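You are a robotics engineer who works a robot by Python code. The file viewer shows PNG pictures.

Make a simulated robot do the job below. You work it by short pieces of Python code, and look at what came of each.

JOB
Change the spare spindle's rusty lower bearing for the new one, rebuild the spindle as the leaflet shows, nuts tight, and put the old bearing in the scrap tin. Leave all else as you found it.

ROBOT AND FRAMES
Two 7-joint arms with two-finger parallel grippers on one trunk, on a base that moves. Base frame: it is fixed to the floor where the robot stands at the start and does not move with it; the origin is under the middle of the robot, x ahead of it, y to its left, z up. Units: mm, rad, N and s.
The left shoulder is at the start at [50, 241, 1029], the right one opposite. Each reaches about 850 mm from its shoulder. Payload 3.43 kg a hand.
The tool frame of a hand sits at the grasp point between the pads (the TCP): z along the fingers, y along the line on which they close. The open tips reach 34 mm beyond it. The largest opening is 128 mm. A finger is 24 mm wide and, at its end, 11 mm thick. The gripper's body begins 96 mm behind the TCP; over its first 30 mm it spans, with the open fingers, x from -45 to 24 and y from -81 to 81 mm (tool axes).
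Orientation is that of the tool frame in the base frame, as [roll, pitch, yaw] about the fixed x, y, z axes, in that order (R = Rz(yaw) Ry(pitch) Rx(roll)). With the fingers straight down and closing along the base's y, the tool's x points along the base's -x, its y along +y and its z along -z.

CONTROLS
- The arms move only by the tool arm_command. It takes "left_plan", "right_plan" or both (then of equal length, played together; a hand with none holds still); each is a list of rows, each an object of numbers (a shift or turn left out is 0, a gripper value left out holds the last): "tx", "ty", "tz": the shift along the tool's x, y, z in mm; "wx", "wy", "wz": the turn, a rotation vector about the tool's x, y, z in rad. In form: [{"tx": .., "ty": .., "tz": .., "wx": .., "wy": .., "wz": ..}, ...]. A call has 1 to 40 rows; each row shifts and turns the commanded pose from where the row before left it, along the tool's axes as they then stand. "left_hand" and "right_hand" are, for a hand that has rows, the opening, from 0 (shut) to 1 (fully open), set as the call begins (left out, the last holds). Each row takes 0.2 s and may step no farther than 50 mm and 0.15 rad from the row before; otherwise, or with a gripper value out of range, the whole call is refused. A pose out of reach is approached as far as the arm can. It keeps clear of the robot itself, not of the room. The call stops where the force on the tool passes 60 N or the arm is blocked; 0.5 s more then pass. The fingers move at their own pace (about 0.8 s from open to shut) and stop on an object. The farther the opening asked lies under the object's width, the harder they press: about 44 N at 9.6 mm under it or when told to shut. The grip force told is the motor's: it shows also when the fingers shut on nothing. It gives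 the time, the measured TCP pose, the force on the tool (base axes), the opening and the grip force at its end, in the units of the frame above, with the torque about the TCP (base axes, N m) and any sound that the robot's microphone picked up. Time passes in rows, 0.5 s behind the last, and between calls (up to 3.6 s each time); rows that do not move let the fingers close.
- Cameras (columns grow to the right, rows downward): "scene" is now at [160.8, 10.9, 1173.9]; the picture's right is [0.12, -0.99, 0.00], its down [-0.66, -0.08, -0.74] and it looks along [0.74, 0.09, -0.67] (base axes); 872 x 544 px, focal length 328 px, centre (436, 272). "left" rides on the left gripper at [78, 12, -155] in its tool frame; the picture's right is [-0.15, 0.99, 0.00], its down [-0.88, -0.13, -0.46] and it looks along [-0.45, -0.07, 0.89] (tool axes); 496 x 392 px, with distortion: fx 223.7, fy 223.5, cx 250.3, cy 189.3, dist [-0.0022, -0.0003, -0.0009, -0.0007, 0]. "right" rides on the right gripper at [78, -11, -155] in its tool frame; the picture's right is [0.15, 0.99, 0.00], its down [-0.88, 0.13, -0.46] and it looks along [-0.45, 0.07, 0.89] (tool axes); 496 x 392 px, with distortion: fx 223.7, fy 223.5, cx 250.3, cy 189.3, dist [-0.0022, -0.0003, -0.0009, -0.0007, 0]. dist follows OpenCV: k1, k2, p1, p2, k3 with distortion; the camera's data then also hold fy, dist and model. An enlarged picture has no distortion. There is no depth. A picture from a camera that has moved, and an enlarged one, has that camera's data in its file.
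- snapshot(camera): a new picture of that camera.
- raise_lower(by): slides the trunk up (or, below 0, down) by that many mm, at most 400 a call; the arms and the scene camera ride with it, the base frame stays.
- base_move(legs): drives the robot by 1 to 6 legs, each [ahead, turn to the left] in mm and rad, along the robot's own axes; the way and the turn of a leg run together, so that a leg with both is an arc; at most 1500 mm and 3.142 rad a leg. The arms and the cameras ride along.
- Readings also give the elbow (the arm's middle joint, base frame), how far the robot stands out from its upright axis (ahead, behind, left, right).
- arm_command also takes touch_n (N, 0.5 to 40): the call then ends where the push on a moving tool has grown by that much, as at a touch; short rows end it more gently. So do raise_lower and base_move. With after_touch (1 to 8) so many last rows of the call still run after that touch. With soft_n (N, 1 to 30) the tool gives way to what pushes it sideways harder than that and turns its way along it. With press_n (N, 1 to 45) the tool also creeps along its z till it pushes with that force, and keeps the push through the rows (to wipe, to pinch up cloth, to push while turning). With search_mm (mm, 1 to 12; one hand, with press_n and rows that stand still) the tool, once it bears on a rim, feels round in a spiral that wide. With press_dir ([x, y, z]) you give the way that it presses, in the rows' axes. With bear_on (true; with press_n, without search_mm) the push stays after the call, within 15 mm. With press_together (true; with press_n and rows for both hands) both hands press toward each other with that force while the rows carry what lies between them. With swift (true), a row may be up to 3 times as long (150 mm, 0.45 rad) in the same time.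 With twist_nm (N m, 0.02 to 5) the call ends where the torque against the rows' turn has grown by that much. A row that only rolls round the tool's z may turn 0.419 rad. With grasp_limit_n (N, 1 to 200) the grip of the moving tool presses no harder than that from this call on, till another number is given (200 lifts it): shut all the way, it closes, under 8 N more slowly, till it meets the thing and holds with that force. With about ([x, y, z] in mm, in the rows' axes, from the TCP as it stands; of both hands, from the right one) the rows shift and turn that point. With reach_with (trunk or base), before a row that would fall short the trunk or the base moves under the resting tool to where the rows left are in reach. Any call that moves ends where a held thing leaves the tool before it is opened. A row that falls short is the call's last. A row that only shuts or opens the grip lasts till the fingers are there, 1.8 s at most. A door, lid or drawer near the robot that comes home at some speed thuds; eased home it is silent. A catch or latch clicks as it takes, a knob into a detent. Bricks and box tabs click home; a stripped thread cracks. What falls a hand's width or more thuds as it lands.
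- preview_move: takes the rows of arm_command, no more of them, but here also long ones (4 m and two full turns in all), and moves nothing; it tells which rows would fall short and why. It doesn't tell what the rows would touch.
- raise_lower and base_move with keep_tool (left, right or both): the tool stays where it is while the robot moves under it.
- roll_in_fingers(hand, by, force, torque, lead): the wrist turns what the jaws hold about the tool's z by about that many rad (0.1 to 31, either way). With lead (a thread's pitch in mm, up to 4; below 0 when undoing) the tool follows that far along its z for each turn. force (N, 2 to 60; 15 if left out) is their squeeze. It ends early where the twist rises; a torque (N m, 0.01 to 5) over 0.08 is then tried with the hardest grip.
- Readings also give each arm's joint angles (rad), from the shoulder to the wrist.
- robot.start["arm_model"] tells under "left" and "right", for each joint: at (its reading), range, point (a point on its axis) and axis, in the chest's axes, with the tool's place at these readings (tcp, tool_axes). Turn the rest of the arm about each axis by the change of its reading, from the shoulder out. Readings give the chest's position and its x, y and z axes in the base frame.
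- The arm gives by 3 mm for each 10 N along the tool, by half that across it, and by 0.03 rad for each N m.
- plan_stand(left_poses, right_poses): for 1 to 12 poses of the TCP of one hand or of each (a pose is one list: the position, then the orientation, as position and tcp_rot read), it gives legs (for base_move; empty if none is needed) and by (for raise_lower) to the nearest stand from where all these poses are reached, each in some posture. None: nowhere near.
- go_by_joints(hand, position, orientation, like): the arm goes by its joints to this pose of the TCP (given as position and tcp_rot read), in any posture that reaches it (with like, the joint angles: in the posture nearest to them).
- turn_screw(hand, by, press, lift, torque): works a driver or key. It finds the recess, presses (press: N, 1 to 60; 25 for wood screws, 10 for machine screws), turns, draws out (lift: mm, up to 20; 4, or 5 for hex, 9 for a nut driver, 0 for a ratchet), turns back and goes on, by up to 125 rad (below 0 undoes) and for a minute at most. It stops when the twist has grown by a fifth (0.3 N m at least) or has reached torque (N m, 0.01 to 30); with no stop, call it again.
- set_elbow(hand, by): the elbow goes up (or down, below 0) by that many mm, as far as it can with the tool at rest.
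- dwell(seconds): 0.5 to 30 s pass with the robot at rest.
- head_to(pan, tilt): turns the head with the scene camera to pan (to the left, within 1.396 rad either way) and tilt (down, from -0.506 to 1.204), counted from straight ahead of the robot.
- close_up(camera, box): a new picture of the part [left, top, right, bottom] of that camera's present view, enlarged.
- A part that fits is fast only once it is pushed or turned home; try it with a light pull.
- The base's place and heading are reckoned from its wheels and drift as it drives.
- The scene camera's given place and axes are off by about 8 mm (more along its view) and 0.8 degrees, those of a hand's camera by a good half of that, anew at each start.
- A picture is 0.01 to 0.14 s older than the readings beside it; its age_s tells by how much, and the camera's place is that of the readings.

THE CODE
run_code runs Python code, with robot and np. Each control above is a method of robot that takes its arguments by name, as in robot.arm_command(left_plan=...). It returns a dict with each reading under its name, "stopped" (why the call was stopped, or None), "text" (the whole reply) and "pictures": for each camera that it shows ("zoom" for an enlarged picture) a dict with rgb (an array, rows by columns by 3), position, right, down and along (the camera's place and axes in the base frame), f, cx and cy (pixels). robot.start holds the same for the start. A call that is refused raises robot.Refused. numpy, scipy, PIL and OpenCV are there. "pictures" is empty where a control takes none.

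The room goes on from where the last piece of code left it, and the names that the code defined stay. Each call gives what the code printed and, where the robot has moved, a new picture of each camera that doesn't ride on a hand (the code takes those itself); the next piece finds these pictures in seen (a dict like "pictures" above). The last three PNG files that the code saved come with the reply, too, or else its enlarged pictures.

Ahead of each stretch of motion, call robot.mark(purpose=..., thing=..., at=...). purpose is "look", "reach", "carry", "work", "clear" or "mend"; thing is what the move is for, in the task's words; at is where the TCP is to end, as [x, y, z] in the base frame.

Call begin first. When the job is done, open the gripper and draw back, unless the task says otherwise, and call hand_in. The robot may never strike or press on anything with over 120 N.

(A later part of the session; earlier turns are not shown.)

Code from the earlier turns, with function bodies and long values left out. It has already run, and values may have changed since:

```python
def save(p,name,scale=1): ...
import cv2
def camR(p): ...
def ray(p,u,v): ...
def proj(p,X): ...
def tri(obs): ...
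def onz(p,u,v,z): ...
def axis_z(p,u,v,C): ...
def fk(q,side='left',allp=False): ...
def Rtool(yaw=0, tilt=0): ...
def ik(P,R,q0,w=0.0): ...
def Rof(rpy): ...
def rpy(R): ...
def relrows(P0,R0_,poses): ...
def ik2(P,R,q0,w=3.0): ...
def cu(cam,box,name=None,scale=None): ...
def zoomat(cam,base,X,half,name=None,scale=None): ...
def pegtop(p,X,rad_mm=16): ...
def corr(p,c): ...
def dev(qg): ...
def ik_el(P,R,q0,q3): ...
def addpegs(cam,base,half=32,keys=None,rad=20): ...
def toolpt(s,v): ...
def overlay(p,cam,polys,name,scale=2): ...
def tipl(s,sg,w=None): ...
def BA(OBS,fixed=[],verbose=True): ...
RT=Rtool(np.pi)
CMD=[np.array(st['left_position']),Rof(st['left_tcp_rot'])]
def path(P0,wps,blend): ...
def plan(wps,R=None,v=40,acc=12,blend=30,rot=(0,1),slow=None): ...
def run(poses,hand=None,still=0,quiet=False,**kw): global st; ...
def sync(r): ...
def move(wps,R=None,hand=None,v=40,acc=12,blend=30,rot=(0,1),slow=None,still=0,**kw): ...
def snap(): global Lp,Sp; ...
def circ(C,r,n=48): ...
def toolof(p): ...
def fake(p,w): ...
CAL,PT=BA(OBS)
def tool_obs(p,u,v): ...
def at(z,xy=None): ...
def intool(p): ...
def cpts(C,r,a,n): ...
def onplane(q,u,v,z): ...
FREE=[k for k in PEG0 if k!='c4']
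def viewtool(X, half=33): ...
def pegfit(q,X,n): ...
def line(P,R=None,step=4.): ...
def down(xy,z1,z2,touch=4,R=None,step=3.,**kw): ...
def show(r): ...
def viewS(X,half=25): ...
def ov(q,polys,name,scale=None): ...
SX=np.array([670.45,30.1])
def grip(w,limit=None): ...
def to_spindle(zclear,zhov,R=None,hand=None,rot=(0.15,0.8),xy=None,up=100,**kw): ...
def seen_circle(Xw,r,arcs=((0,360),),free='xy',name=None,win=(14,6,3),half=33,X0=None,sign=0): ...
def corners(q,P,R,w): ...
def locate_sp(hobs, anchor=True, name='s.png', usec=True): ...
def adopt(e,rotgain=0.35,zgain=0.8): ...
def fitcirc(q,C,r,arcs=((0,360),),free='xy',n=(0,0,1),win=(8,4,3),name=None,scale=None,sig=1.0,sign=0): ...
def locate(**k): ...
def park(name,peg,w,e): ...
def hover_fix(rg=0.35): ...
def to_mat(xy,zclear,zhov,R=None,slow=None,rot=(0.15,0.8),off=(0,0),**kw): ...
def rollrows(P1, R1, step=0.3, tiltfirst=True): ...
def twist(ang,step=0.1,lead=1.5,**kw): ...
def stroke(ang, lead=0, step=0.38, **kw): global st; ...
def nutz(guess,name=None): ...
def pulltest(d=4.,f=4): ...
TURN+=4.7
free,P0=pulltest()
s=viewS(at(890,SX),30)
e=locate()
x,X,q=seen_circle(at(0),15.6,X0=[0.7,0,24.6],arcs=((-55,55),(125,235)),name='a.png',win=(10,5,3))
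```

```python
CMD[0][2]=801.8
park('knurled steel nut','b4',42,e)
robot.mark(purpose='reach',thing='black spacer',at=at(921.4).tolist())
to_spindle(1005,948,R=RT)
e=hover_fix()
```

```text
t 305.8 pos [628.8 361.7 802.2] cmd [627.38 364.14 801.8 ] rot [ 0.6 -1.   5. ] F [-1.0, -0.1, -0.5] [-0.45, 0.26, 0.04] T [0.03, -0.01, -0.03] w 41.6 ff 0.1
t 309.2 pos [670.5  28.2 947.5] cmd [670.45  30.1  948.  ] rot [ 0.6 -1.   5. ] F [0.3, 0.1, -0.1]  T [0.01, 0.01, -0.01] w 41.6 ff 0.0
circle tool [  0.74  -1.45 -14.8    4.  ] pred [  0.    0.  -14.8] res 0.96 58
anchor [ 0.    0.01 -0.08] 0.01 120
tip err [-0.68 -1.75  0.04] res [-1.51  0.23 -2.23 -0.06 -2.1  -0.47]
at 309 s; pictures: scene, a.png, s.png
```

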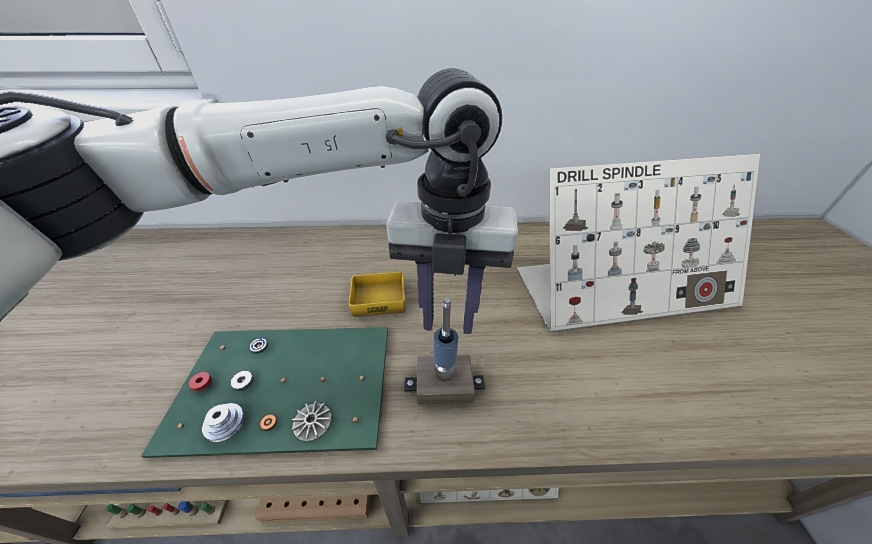

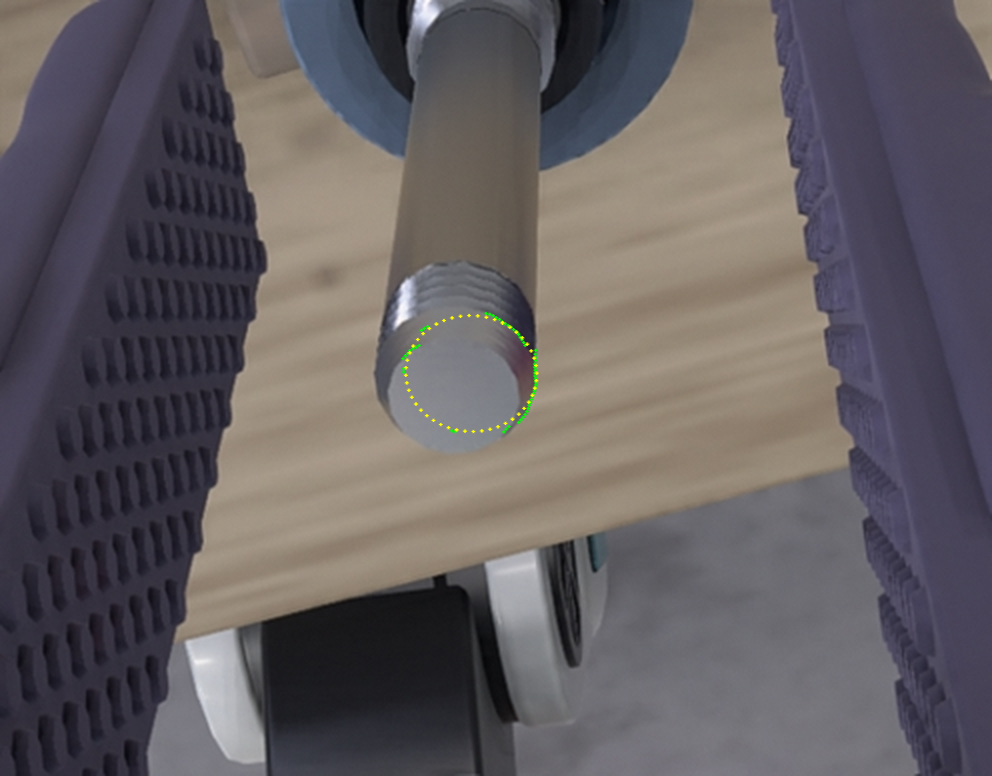

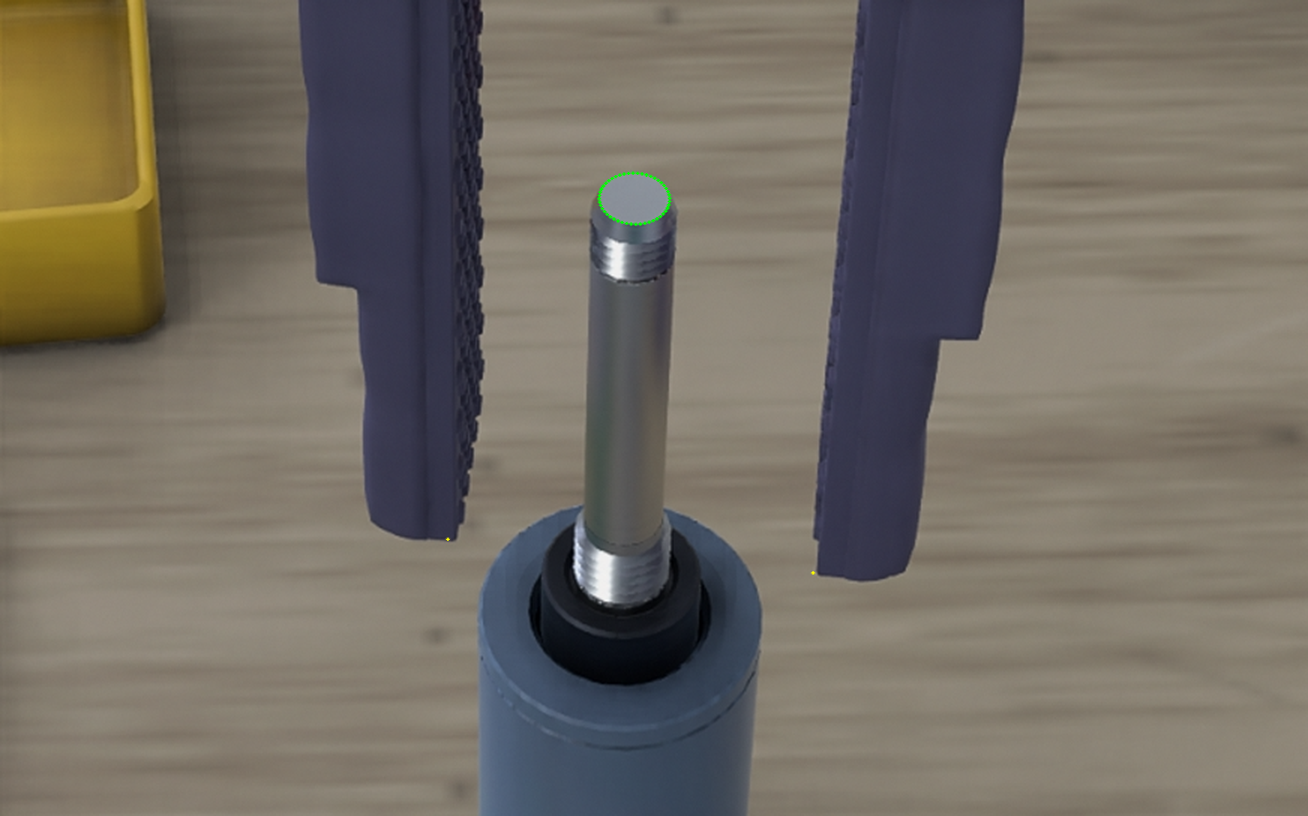

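```python
def coarse(q,X,r,arcs,n,span=4.,step=0.2):
    im=cv2.GaussianBlur(q['rgb'].astype(np.float32),(0,0),1.0); gx=cv2.Sobel(im,cv2.CV_32F,1,0)/8; gy=cv2.Sobel(im,cv2.CV_32F,0,1)/8
    a=np.radians(np.concatenate([np.arange(s,e,4.) for s,e in arcs])); uv=proj(q,cpts(X,r,a,n)); t=proj(q,cpts(X,r,a+1e-3,n))-uv; t/=np.linalg.norm(t,axis=1)[:,None]; nr=np.c_[t[:,1],-t[:,0]]
    n_=np.array(n)/np.linalg.norm(n); e1=np.array([1.,0,0])-n_*n_[0]; e1/=np.linalg.norm(e1); e2=np.cross(n_,e1)
    best=(-1,None); H,W=im.shape[:2]
    for dx in np.arange(-span,span+.01,step):
        for dy in np.arange(-span,span+.01,step):
            C=X+dx*e1+dy*e2; p=proj(q,cpts(C,r,a,n)); i=np.clip(p[:,1].astype(int),0,H-1); j=np.clip(p[:,0].astype(int),0,W-1)
            g=np.linalg.norm(gx[i,j]*nr[:,:1]+gy[i,j]*nr[:,1:],axis=1); sc=np.sqrt(np.minimum(g,8)).mean()
            if sc>best[0]: best=(sc,C)
    return best[1]
def seen_circle(Xw,r,arcs=((0,360),),free='xy',name=None,win=(3,2,2),half=33,X0=None,sign=0,span=3.5):
    X=CMD[1].T@(np.array(Xw)-CMD[0]) if X0 is None else np.array(X0,float); n=CMD[1].T@[0,0,-1.]
    q=viewtool(X,half); C=coarse(q,X,r,arcs,n,span); x,res,cnt=fitcirc(q,C,r,arcs,free,n,(3,2,2),name,sign=sign)
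    print('circle tool',x,'pred',X,'res %.2f'%res,cnt); return x,X,q
e=hover_fix()
```

```text
circle tool [ -0.61  -2.77 -14.8    4.  ] pred [  0.    0.  -14.8] res 0.23 114
anchor [ 0.    0.01 -0.08] 0.01 120
tip err [ 0.12 -2.55 -0.99] res [ 0.36 -0.11  0.37  0.1   0.16 -0.13]
at 309 s; pictures: a.png, s.png
```

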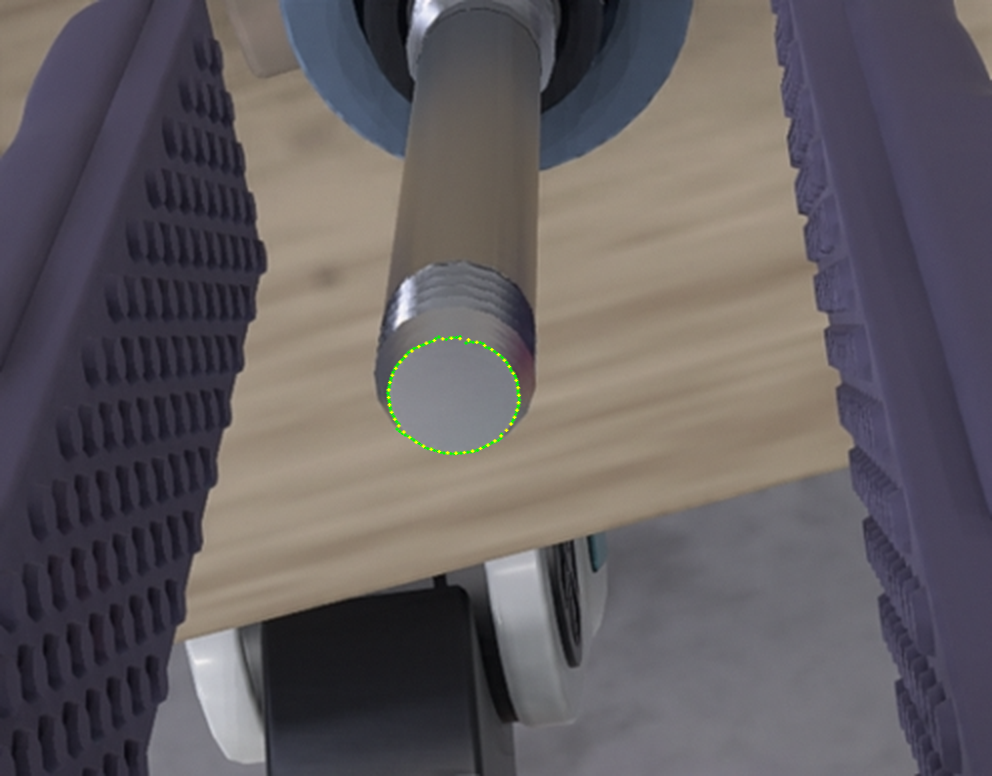

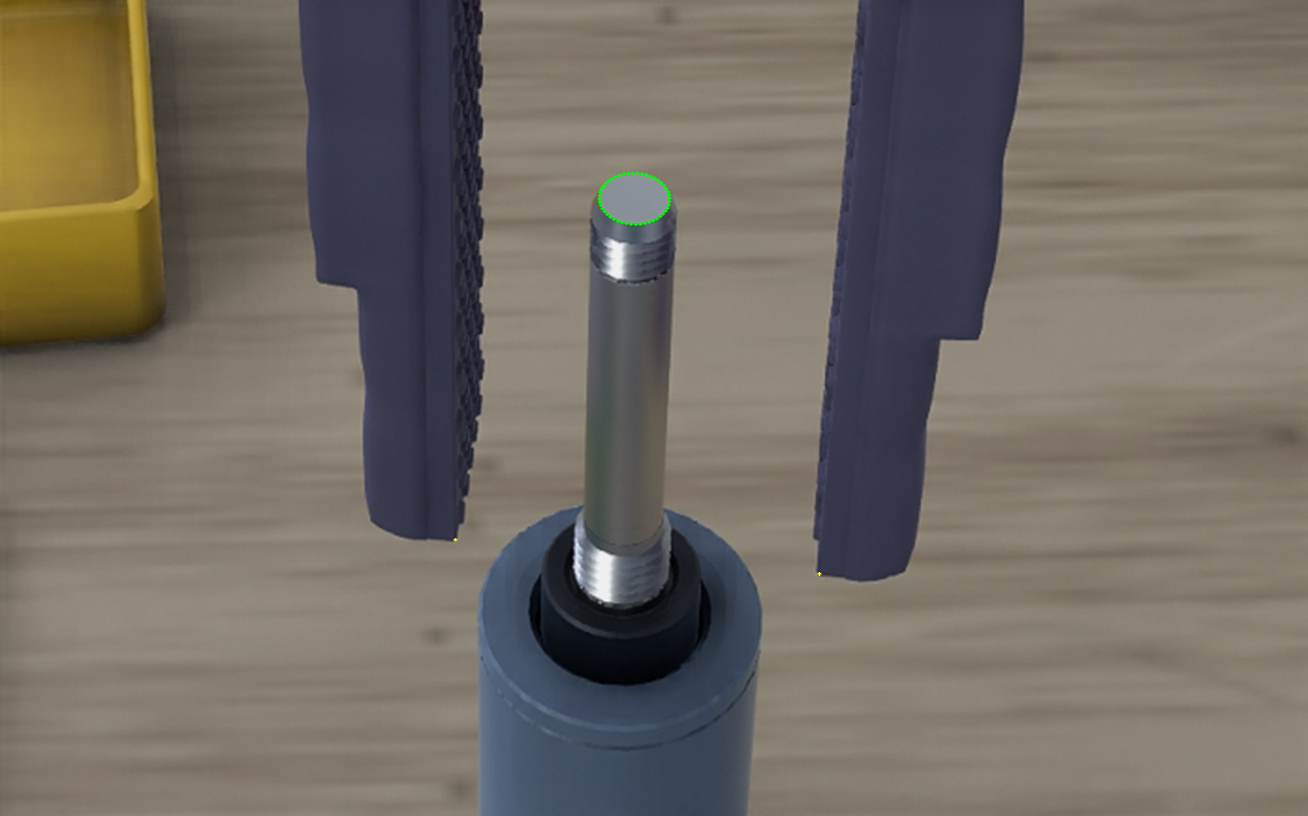

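```python
adopt(e*0.75,0.4,1.0)
move([at(921.7)],RT,v=16,acc=8,hand=32)
grip(0,16)
snap(); x,X,q=seen_circle(at(894.6),10,arcs=((-60,60),(110,150),(210,250)),name='a.png')
s=viewS(at(890,SX),30); save(s,'s.png',1.5)
```

```text
t 310.3 pos [671.3  29.2 922.9] cmd [670.45  30.1  921.7 ] rot [ 0.59  1.   -4.  ] F [0.2, 0.6, -0.3]  T [0.05, -0.03, 0.01] w 31.6 ff 0.0
t 311.9 pos [670.5  29.6 923.8] cmd [670.45  30.1  921.7 ] rot [-2.59  0.01 -4.  ] F [-0.1, 1.8, 1.0] [0.13, 0.95, 0.03] T [0.1, 0.03, -0.01] w 19.1 ff 12.4
circle tool [ 0.31 -0.08 27.1  10.  ] pred [-0.  -0.  27.1] res 0.25 59
at 312 s; pictures: scene, a.png, s.png
```

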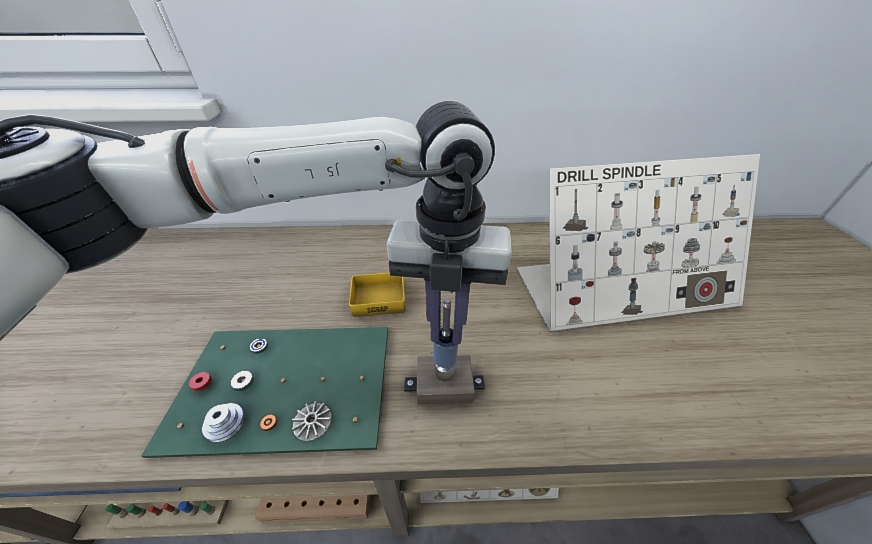

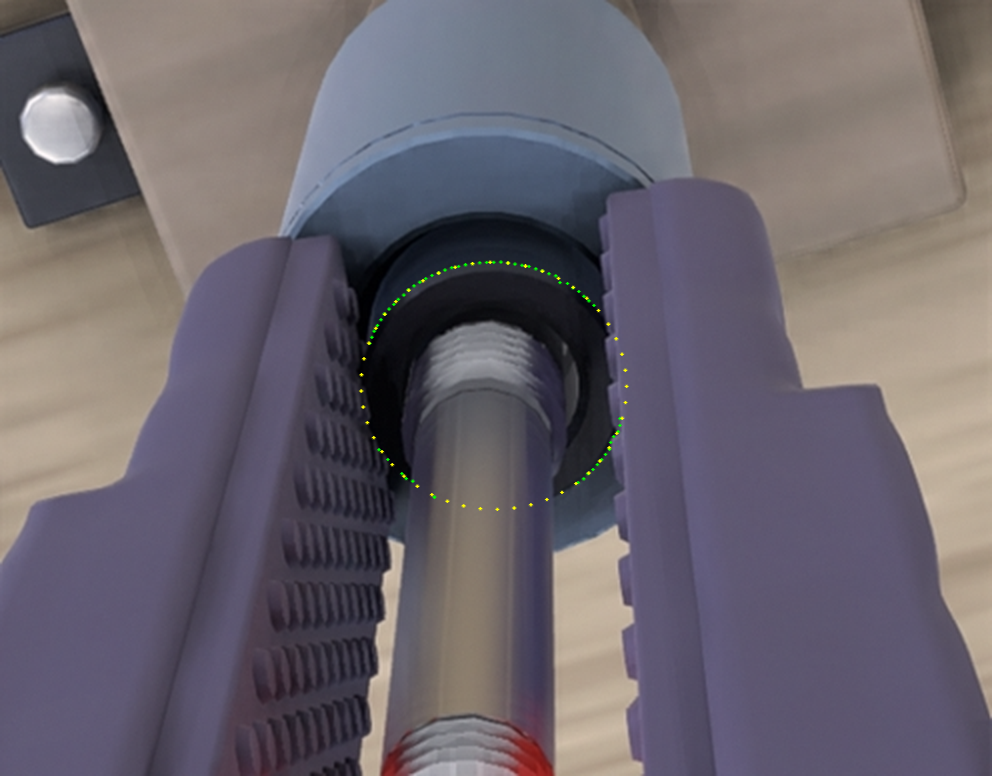

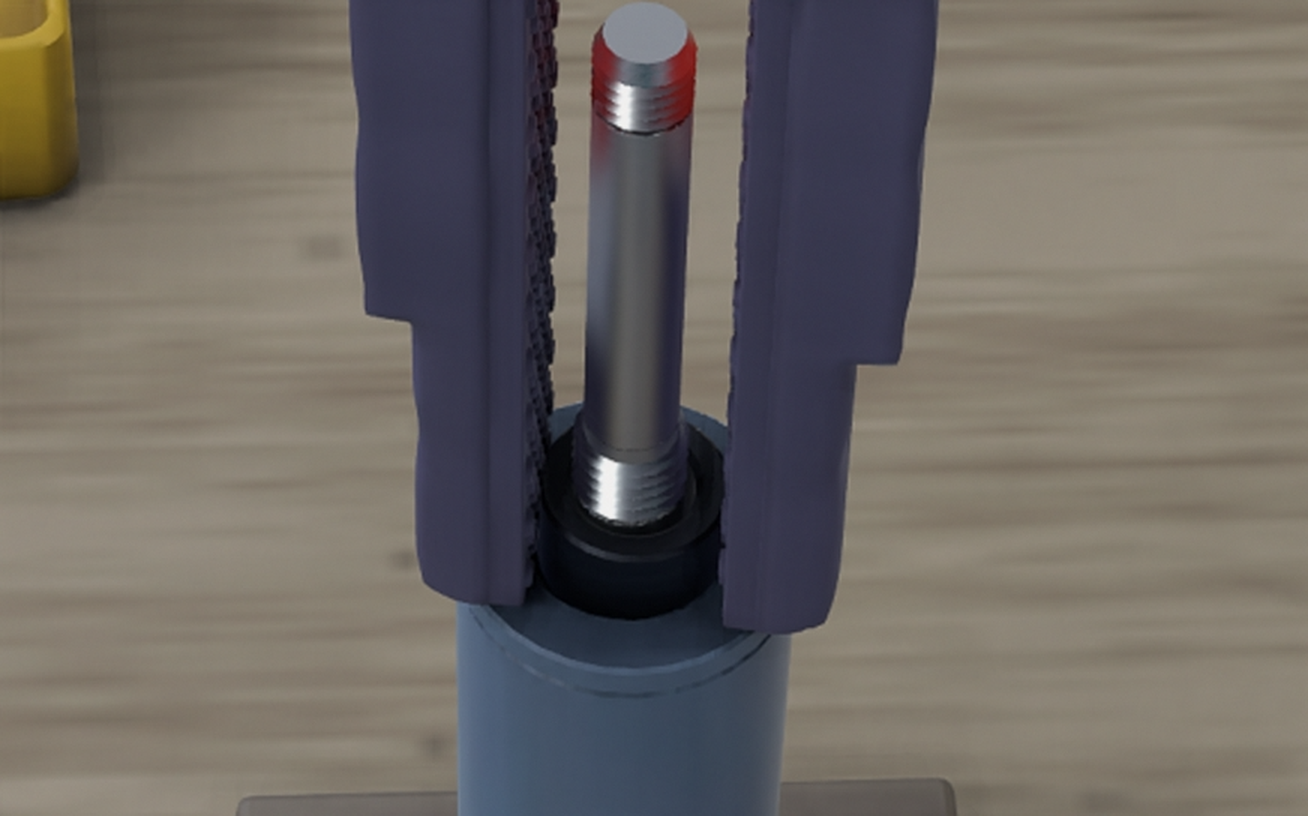

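```python
CMD[0][1]-=0.7
robot.mark(purpose='carry',thing='black spacer',at=at(806,PT['a1'][:2]).tolist())
FREE.remove('a1')
r=to_mat(PT['a1'],1009,823,slow=[(0,25,10),(25,85,18)])
snap(); e=locate(); x,X,q=seen_circle(at(0),10,X0=[0,0,27.6],arcs=((-60,60),(110,250)),name='a.png')
s=viewS(at(875,SX),36); ov(s,[circ(at(886.3),18),circ(at(832),18)],'s.png')
```

```text
t 315.8 pos [588.5 160.6 822.7] cmd [588.17 159.95 823.  ] rot [-1.59  2.   -4.  ] F [-0.3, -0.3, -0.5]  T [-0.01, -0.02, -0.01] w 19.1 ff 13.1
locate ['b1', 'b2', 'b3'] tip err [-0.33  2.37 -0.61] rot mrad [-0.49  0.1  -5.6 ] maxres 1.0
circle tool [ 0.12 -0.11 27.6  10.  ] pred [ 0.   0.  27.6] res 0.26 85
at 316 s; pictures: scene, t.png, a.png, s.png
```

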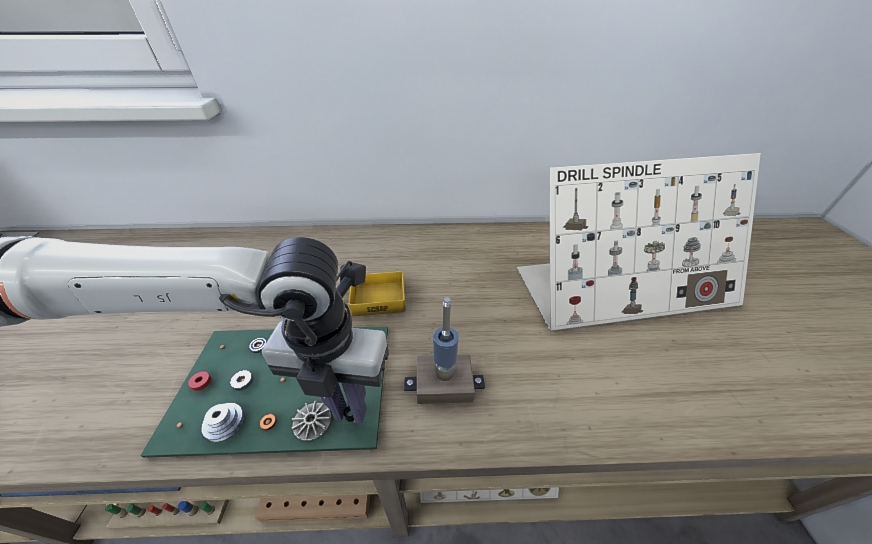

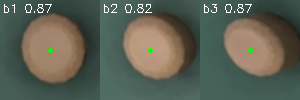

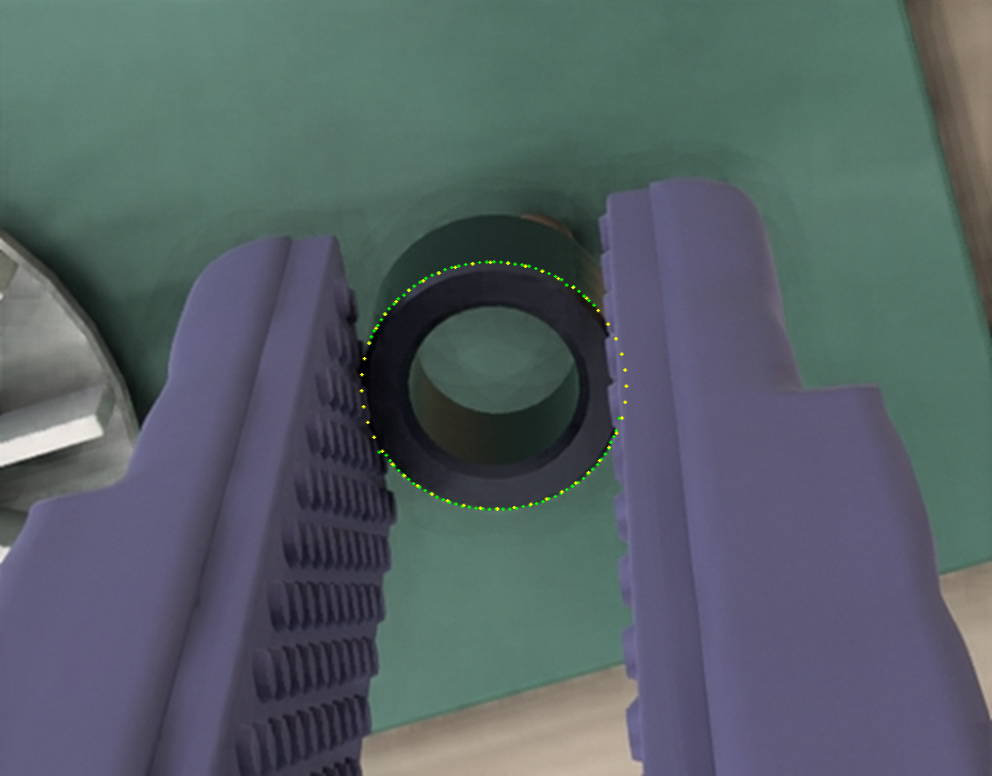

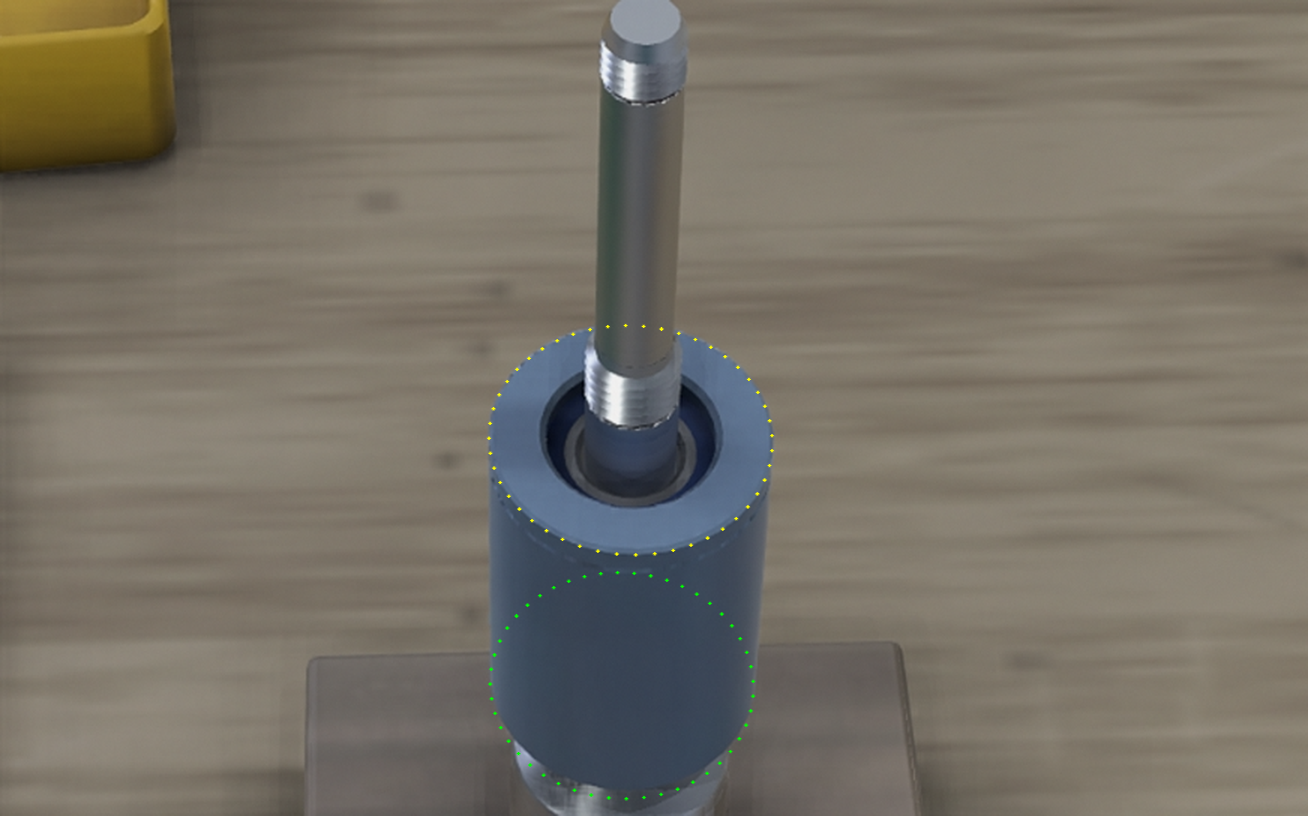

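```python
print(fitcirc(s,at(833.5),18,free='yz',arcs=((120,240),),win=(5,3,2)), fitcirc(s,at(886.3),18,free='yzr',arcs=((30,330),),win=(4,3,2)))
adopt(e*0.75,0.4,0.7)
r=down(PT['a1'][:2],815,802,touch=3,step=2.5)
snap(); e=locate(); x,X,q=seen_circle(at(0),10,X0=[0,0,27.6],arcs=((-60,60),(110,250)),name='a.png')
```

```text
(array([670.45,  30.01, 834.15,  18.  ]), 0.2363119680098925, 39) (array([670.45,  30.06, 886.56,  18.08]), 0.22519118649583555, 96)
t 317.9 pos [588.6 159.7 806.3] cmd [588.17 159.95 806.3 ] rot [-1.59  2.   -4.  ] F [-0.3, 1.0, 0.4]  T [0.01, -0.01, 0.01] w 19.1 ff 12.9
    ["stopped in row 8 (left hand): the force on the tool changed by as much as was asked; the commanded pose now lies on the row's line, as far along as the tool got"]
locate ['b1', 'b2', 'b3'] tip err [ 0.16  0.36 -0.36] rot mrad [-0.16  0.08 -5.57] maxres 0.8
circle tool [ 0.12 -0.12 27.6  10.  ] pred [ 0.   0.  27.6] res 0.28 85
at 318 s; pictures: scene, t.png, a.png
```

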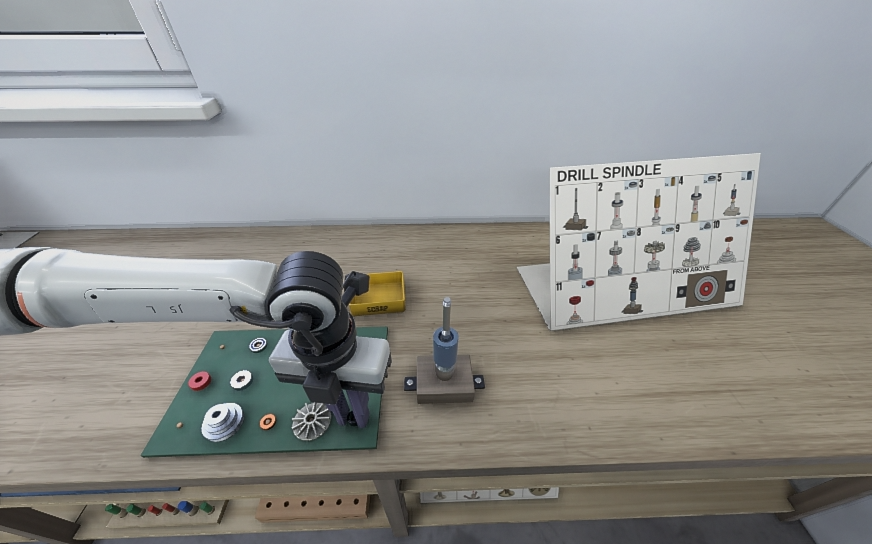

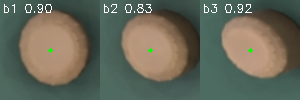

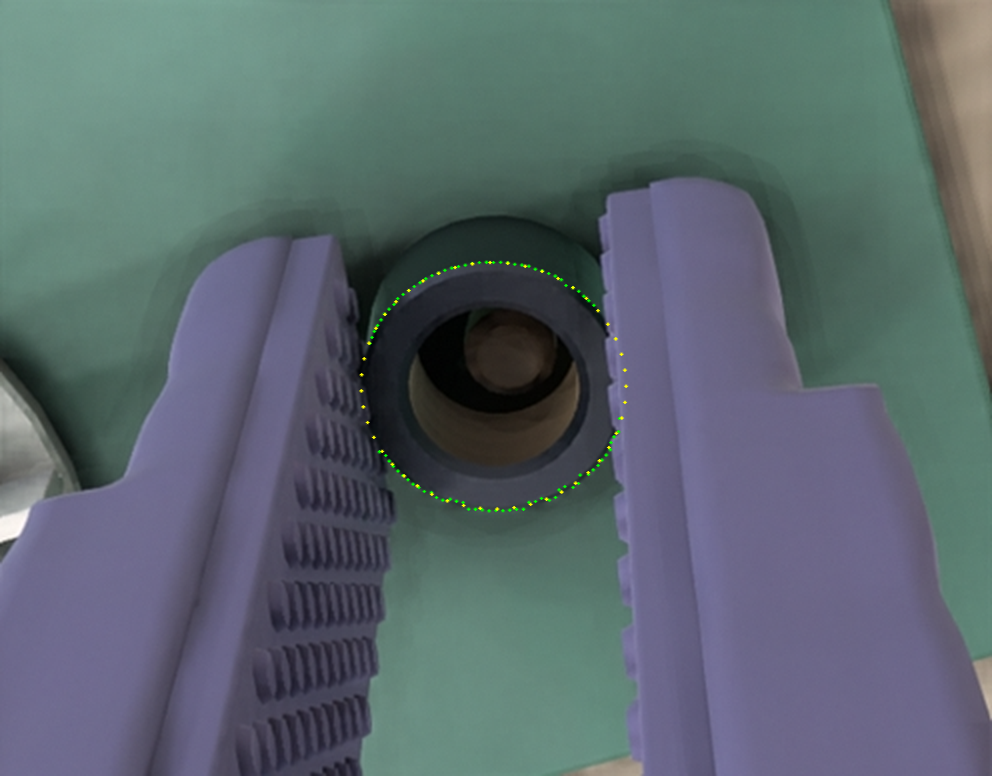

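```python
park('black spacer','a1',30,e)
robot.mark(purpose='reach',thing='blue housing',at=at(892).tolist())
to_spindle(1005,942,R=RT,hand=46)
e=hover_fix()
```

```text
t 318.7 pos [588.4 159.3 806.7] cmd [588.28 160.2  806.3 ] rot [-1.59  2.   -4.  ] F [0.7, 0.8, -0.5] [0.09, 0.05, 0.25] T [0.0, 0.0, 0.05] w 30.2 ff 0.0
t 321.8 pos [670.5  29.1 941.2] cmd [670.45  30.1  942.  ] rot [-1.59  2.   -4.  ] F [1.0, -0.1, -0.2]  T [-0.01, -0.02, -0.01] w 46.2 ff 0.1
circle tool [ -2.58  -1.82 -20.8    4.  ] pred [  0.    0.  -20.8] res 0.25 116
anchor [ 0.   -0.01 -0.03] 0.01 120
tip err [ 1.54 -1.56 -1.65] res [ 0.48 -0.23  0.12  0.24  0.85 -0.12]
at 322 s; pictures: scene, a.png, s.png
```

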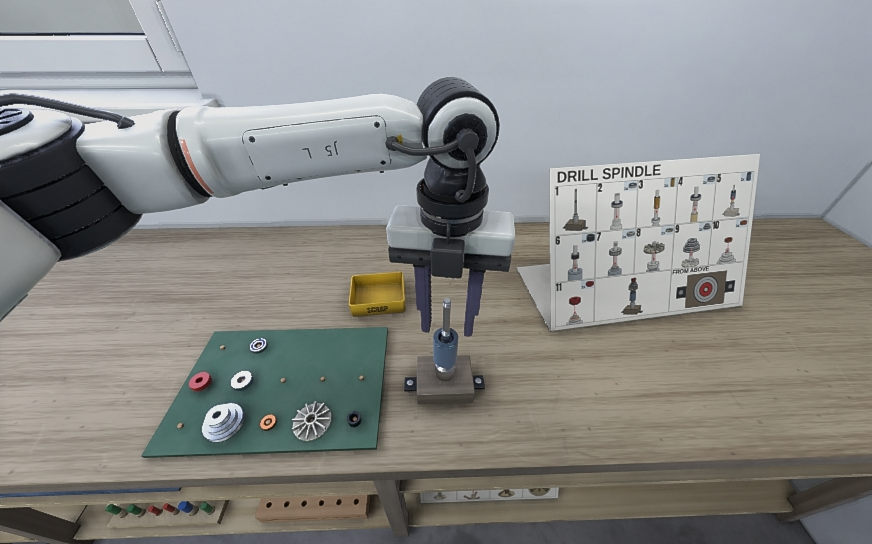

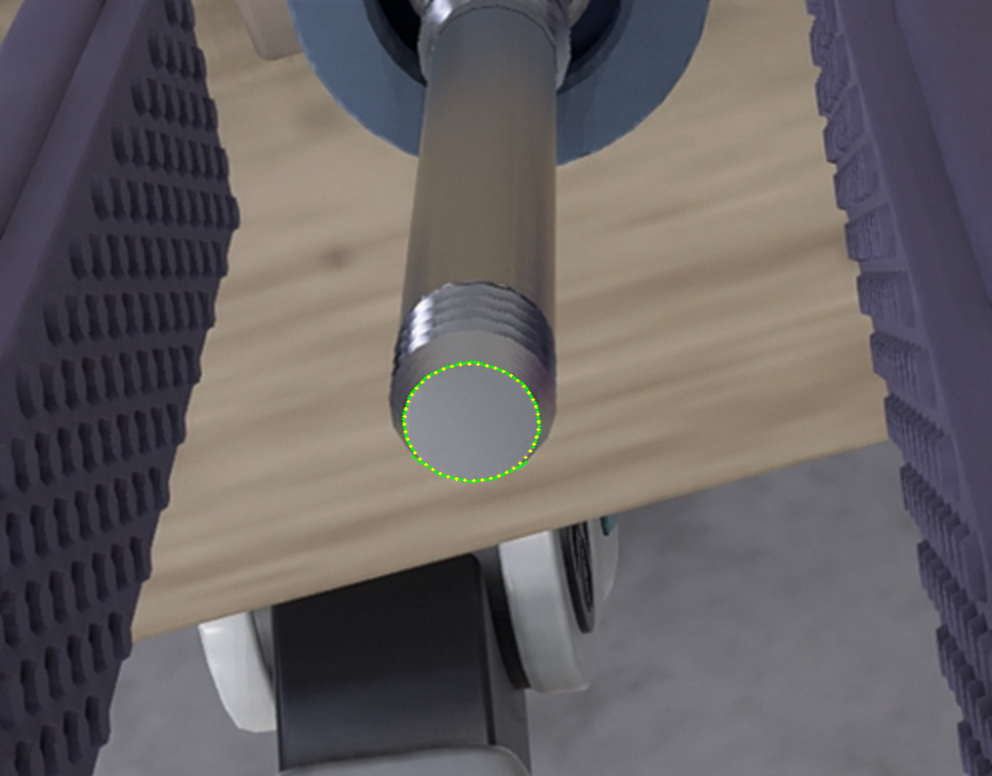

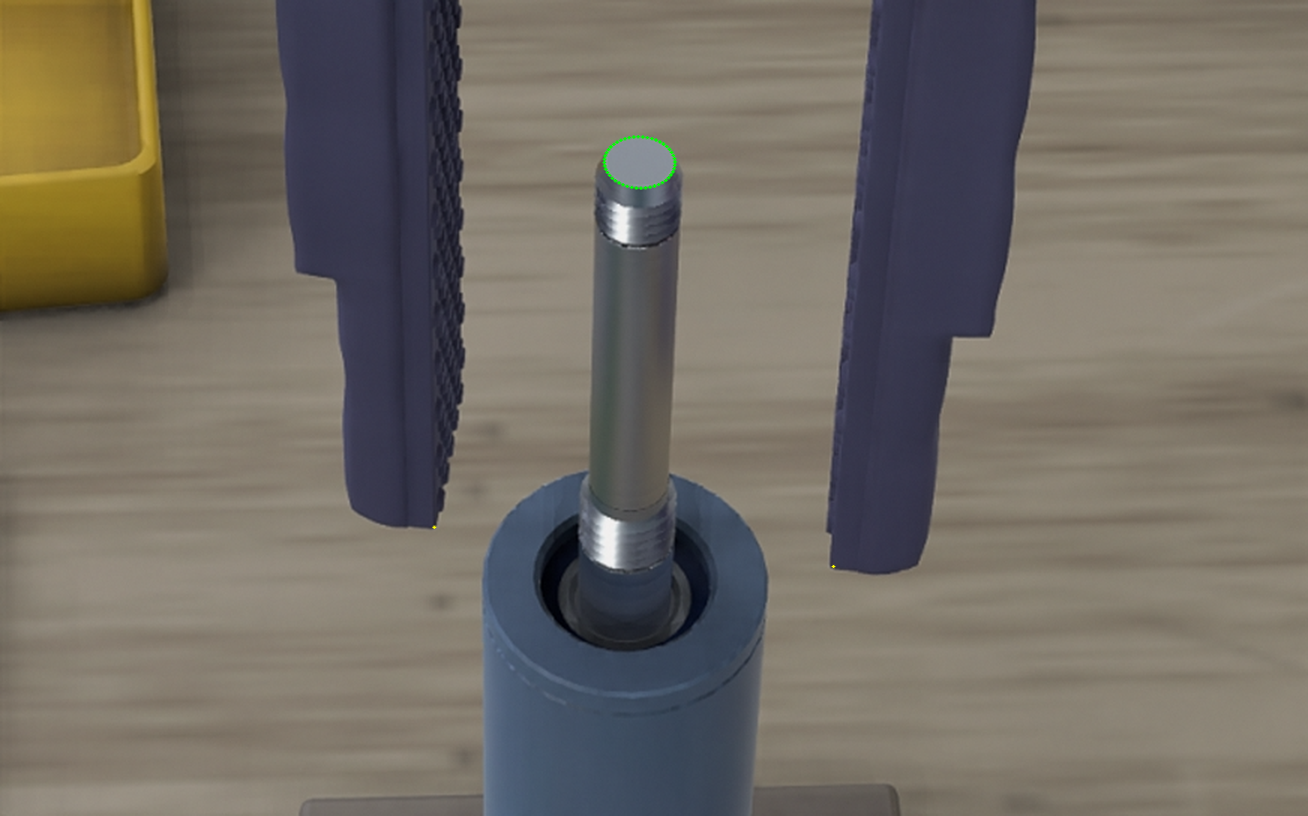

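```python
adopt(e*0.75,0.3,1.0)
move([at(897)],RT,v=18,acc=8,still=1)
snap(); x,X,q=seen_circle(at(886.5),18.05,arcs=((-70,70),(110,150),(210,250)),name='a.png',half=42); e=locate_sp([(at(886.5),x[:3])],anchor=False)
```

```text
t 323.3 pos [670.4  29.2 899.4] cmd [670.45  30.1  897.  ] rot [-1.59  2.   -4.  ] F [-0.5, -0.4, 0.6]  T [0.04, 0.03, 0.02] w 46.2 ff 0.0
circle tool [ 0.88 -1.21 10.5  18.05] pred [ 0.   0.  10.5] res 0.60 61
tip err [-0.45 -1.31  1.05] res [ 0.14 -0.   -0.01  0.37  0.14 -0.41]
at 323 s; pictures: scene, a.png, s.png
```

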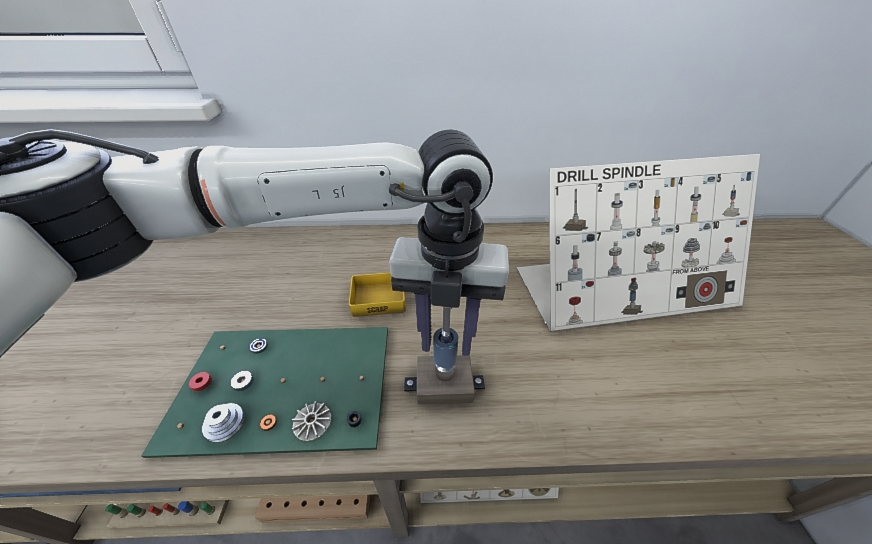

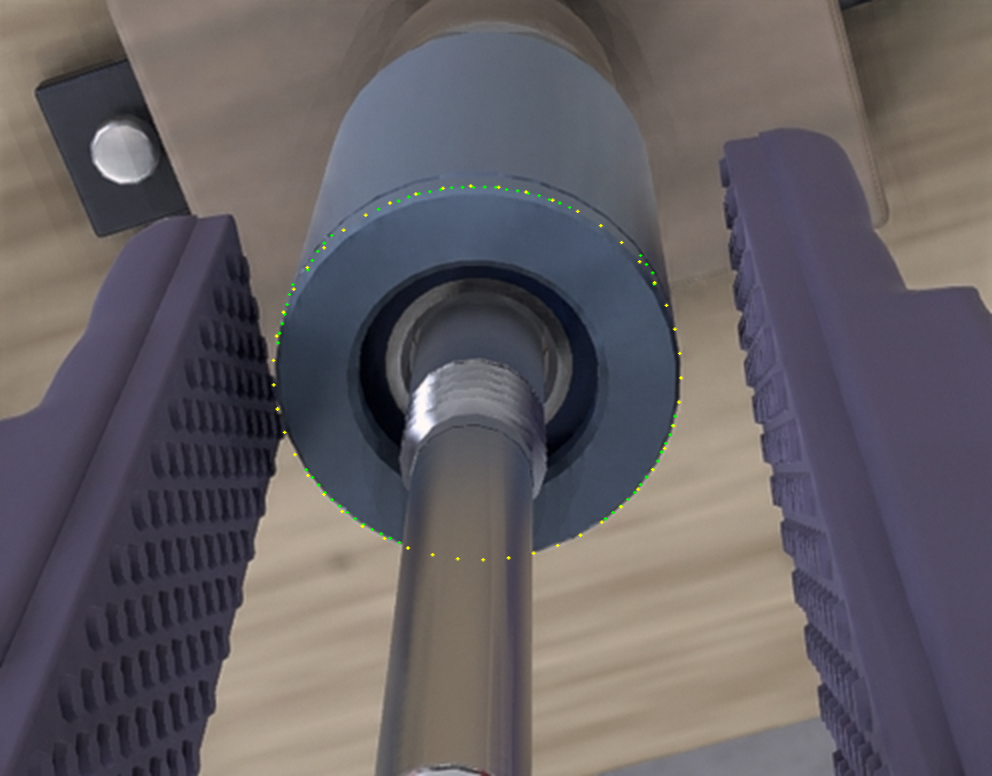

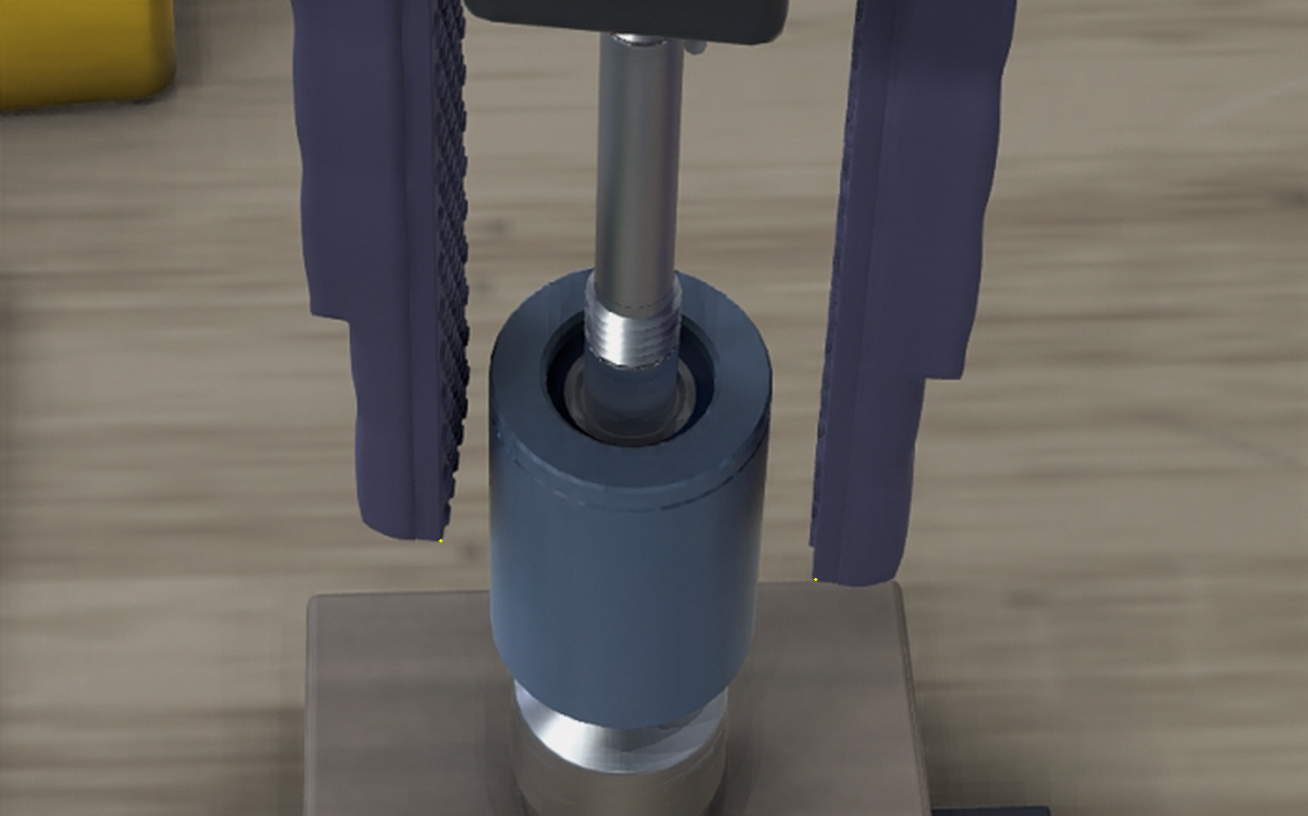

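```python
adopt(e*0.85,0.3,1.0)
move([at(897.5)],RT,hand=0,grasp_limit_n=22,still=3)
robot.mark(purpose='carry',thing='blue housing',at=at(831,PT['b3'][:2]).tolist())
move([at(965)],RT,v=9,acc=4)
snap(); x,X,q=seen_circle(at(0),18.05,X0=[0,0,11],arcs=((-70,70),(110,250)),name='a.png',half=42)
s=viewS(at(875,SX),40); save(s,'s.png',1.5)
```

```text
t 324.1 pos [668.4  29.7 900.2] cmd [670.45  30.1  897.5 ] rot [0.59 1.   5.  ] F [-0.3, 0.6, 2.7] [0.13, -0.2, -0.07] T [0.03, 0.01, 0.0] w 35.6 ff 19.2
t 326.2 pos [669.4  33.4 966.9] cmd [670.45  30.1  965.  ] rot [0.59 2.   5.  ] F [-0.3, 0.1, -2.0]  T [0.01, -0.05, 0.01] w 35.4 ff 19.4
circle tool [ 0.72 -0.09 11.   18.05] pred [ 0.  0. 11.] res 0.25 85
at 326 s; pictures: scene, a.png, s.png
```

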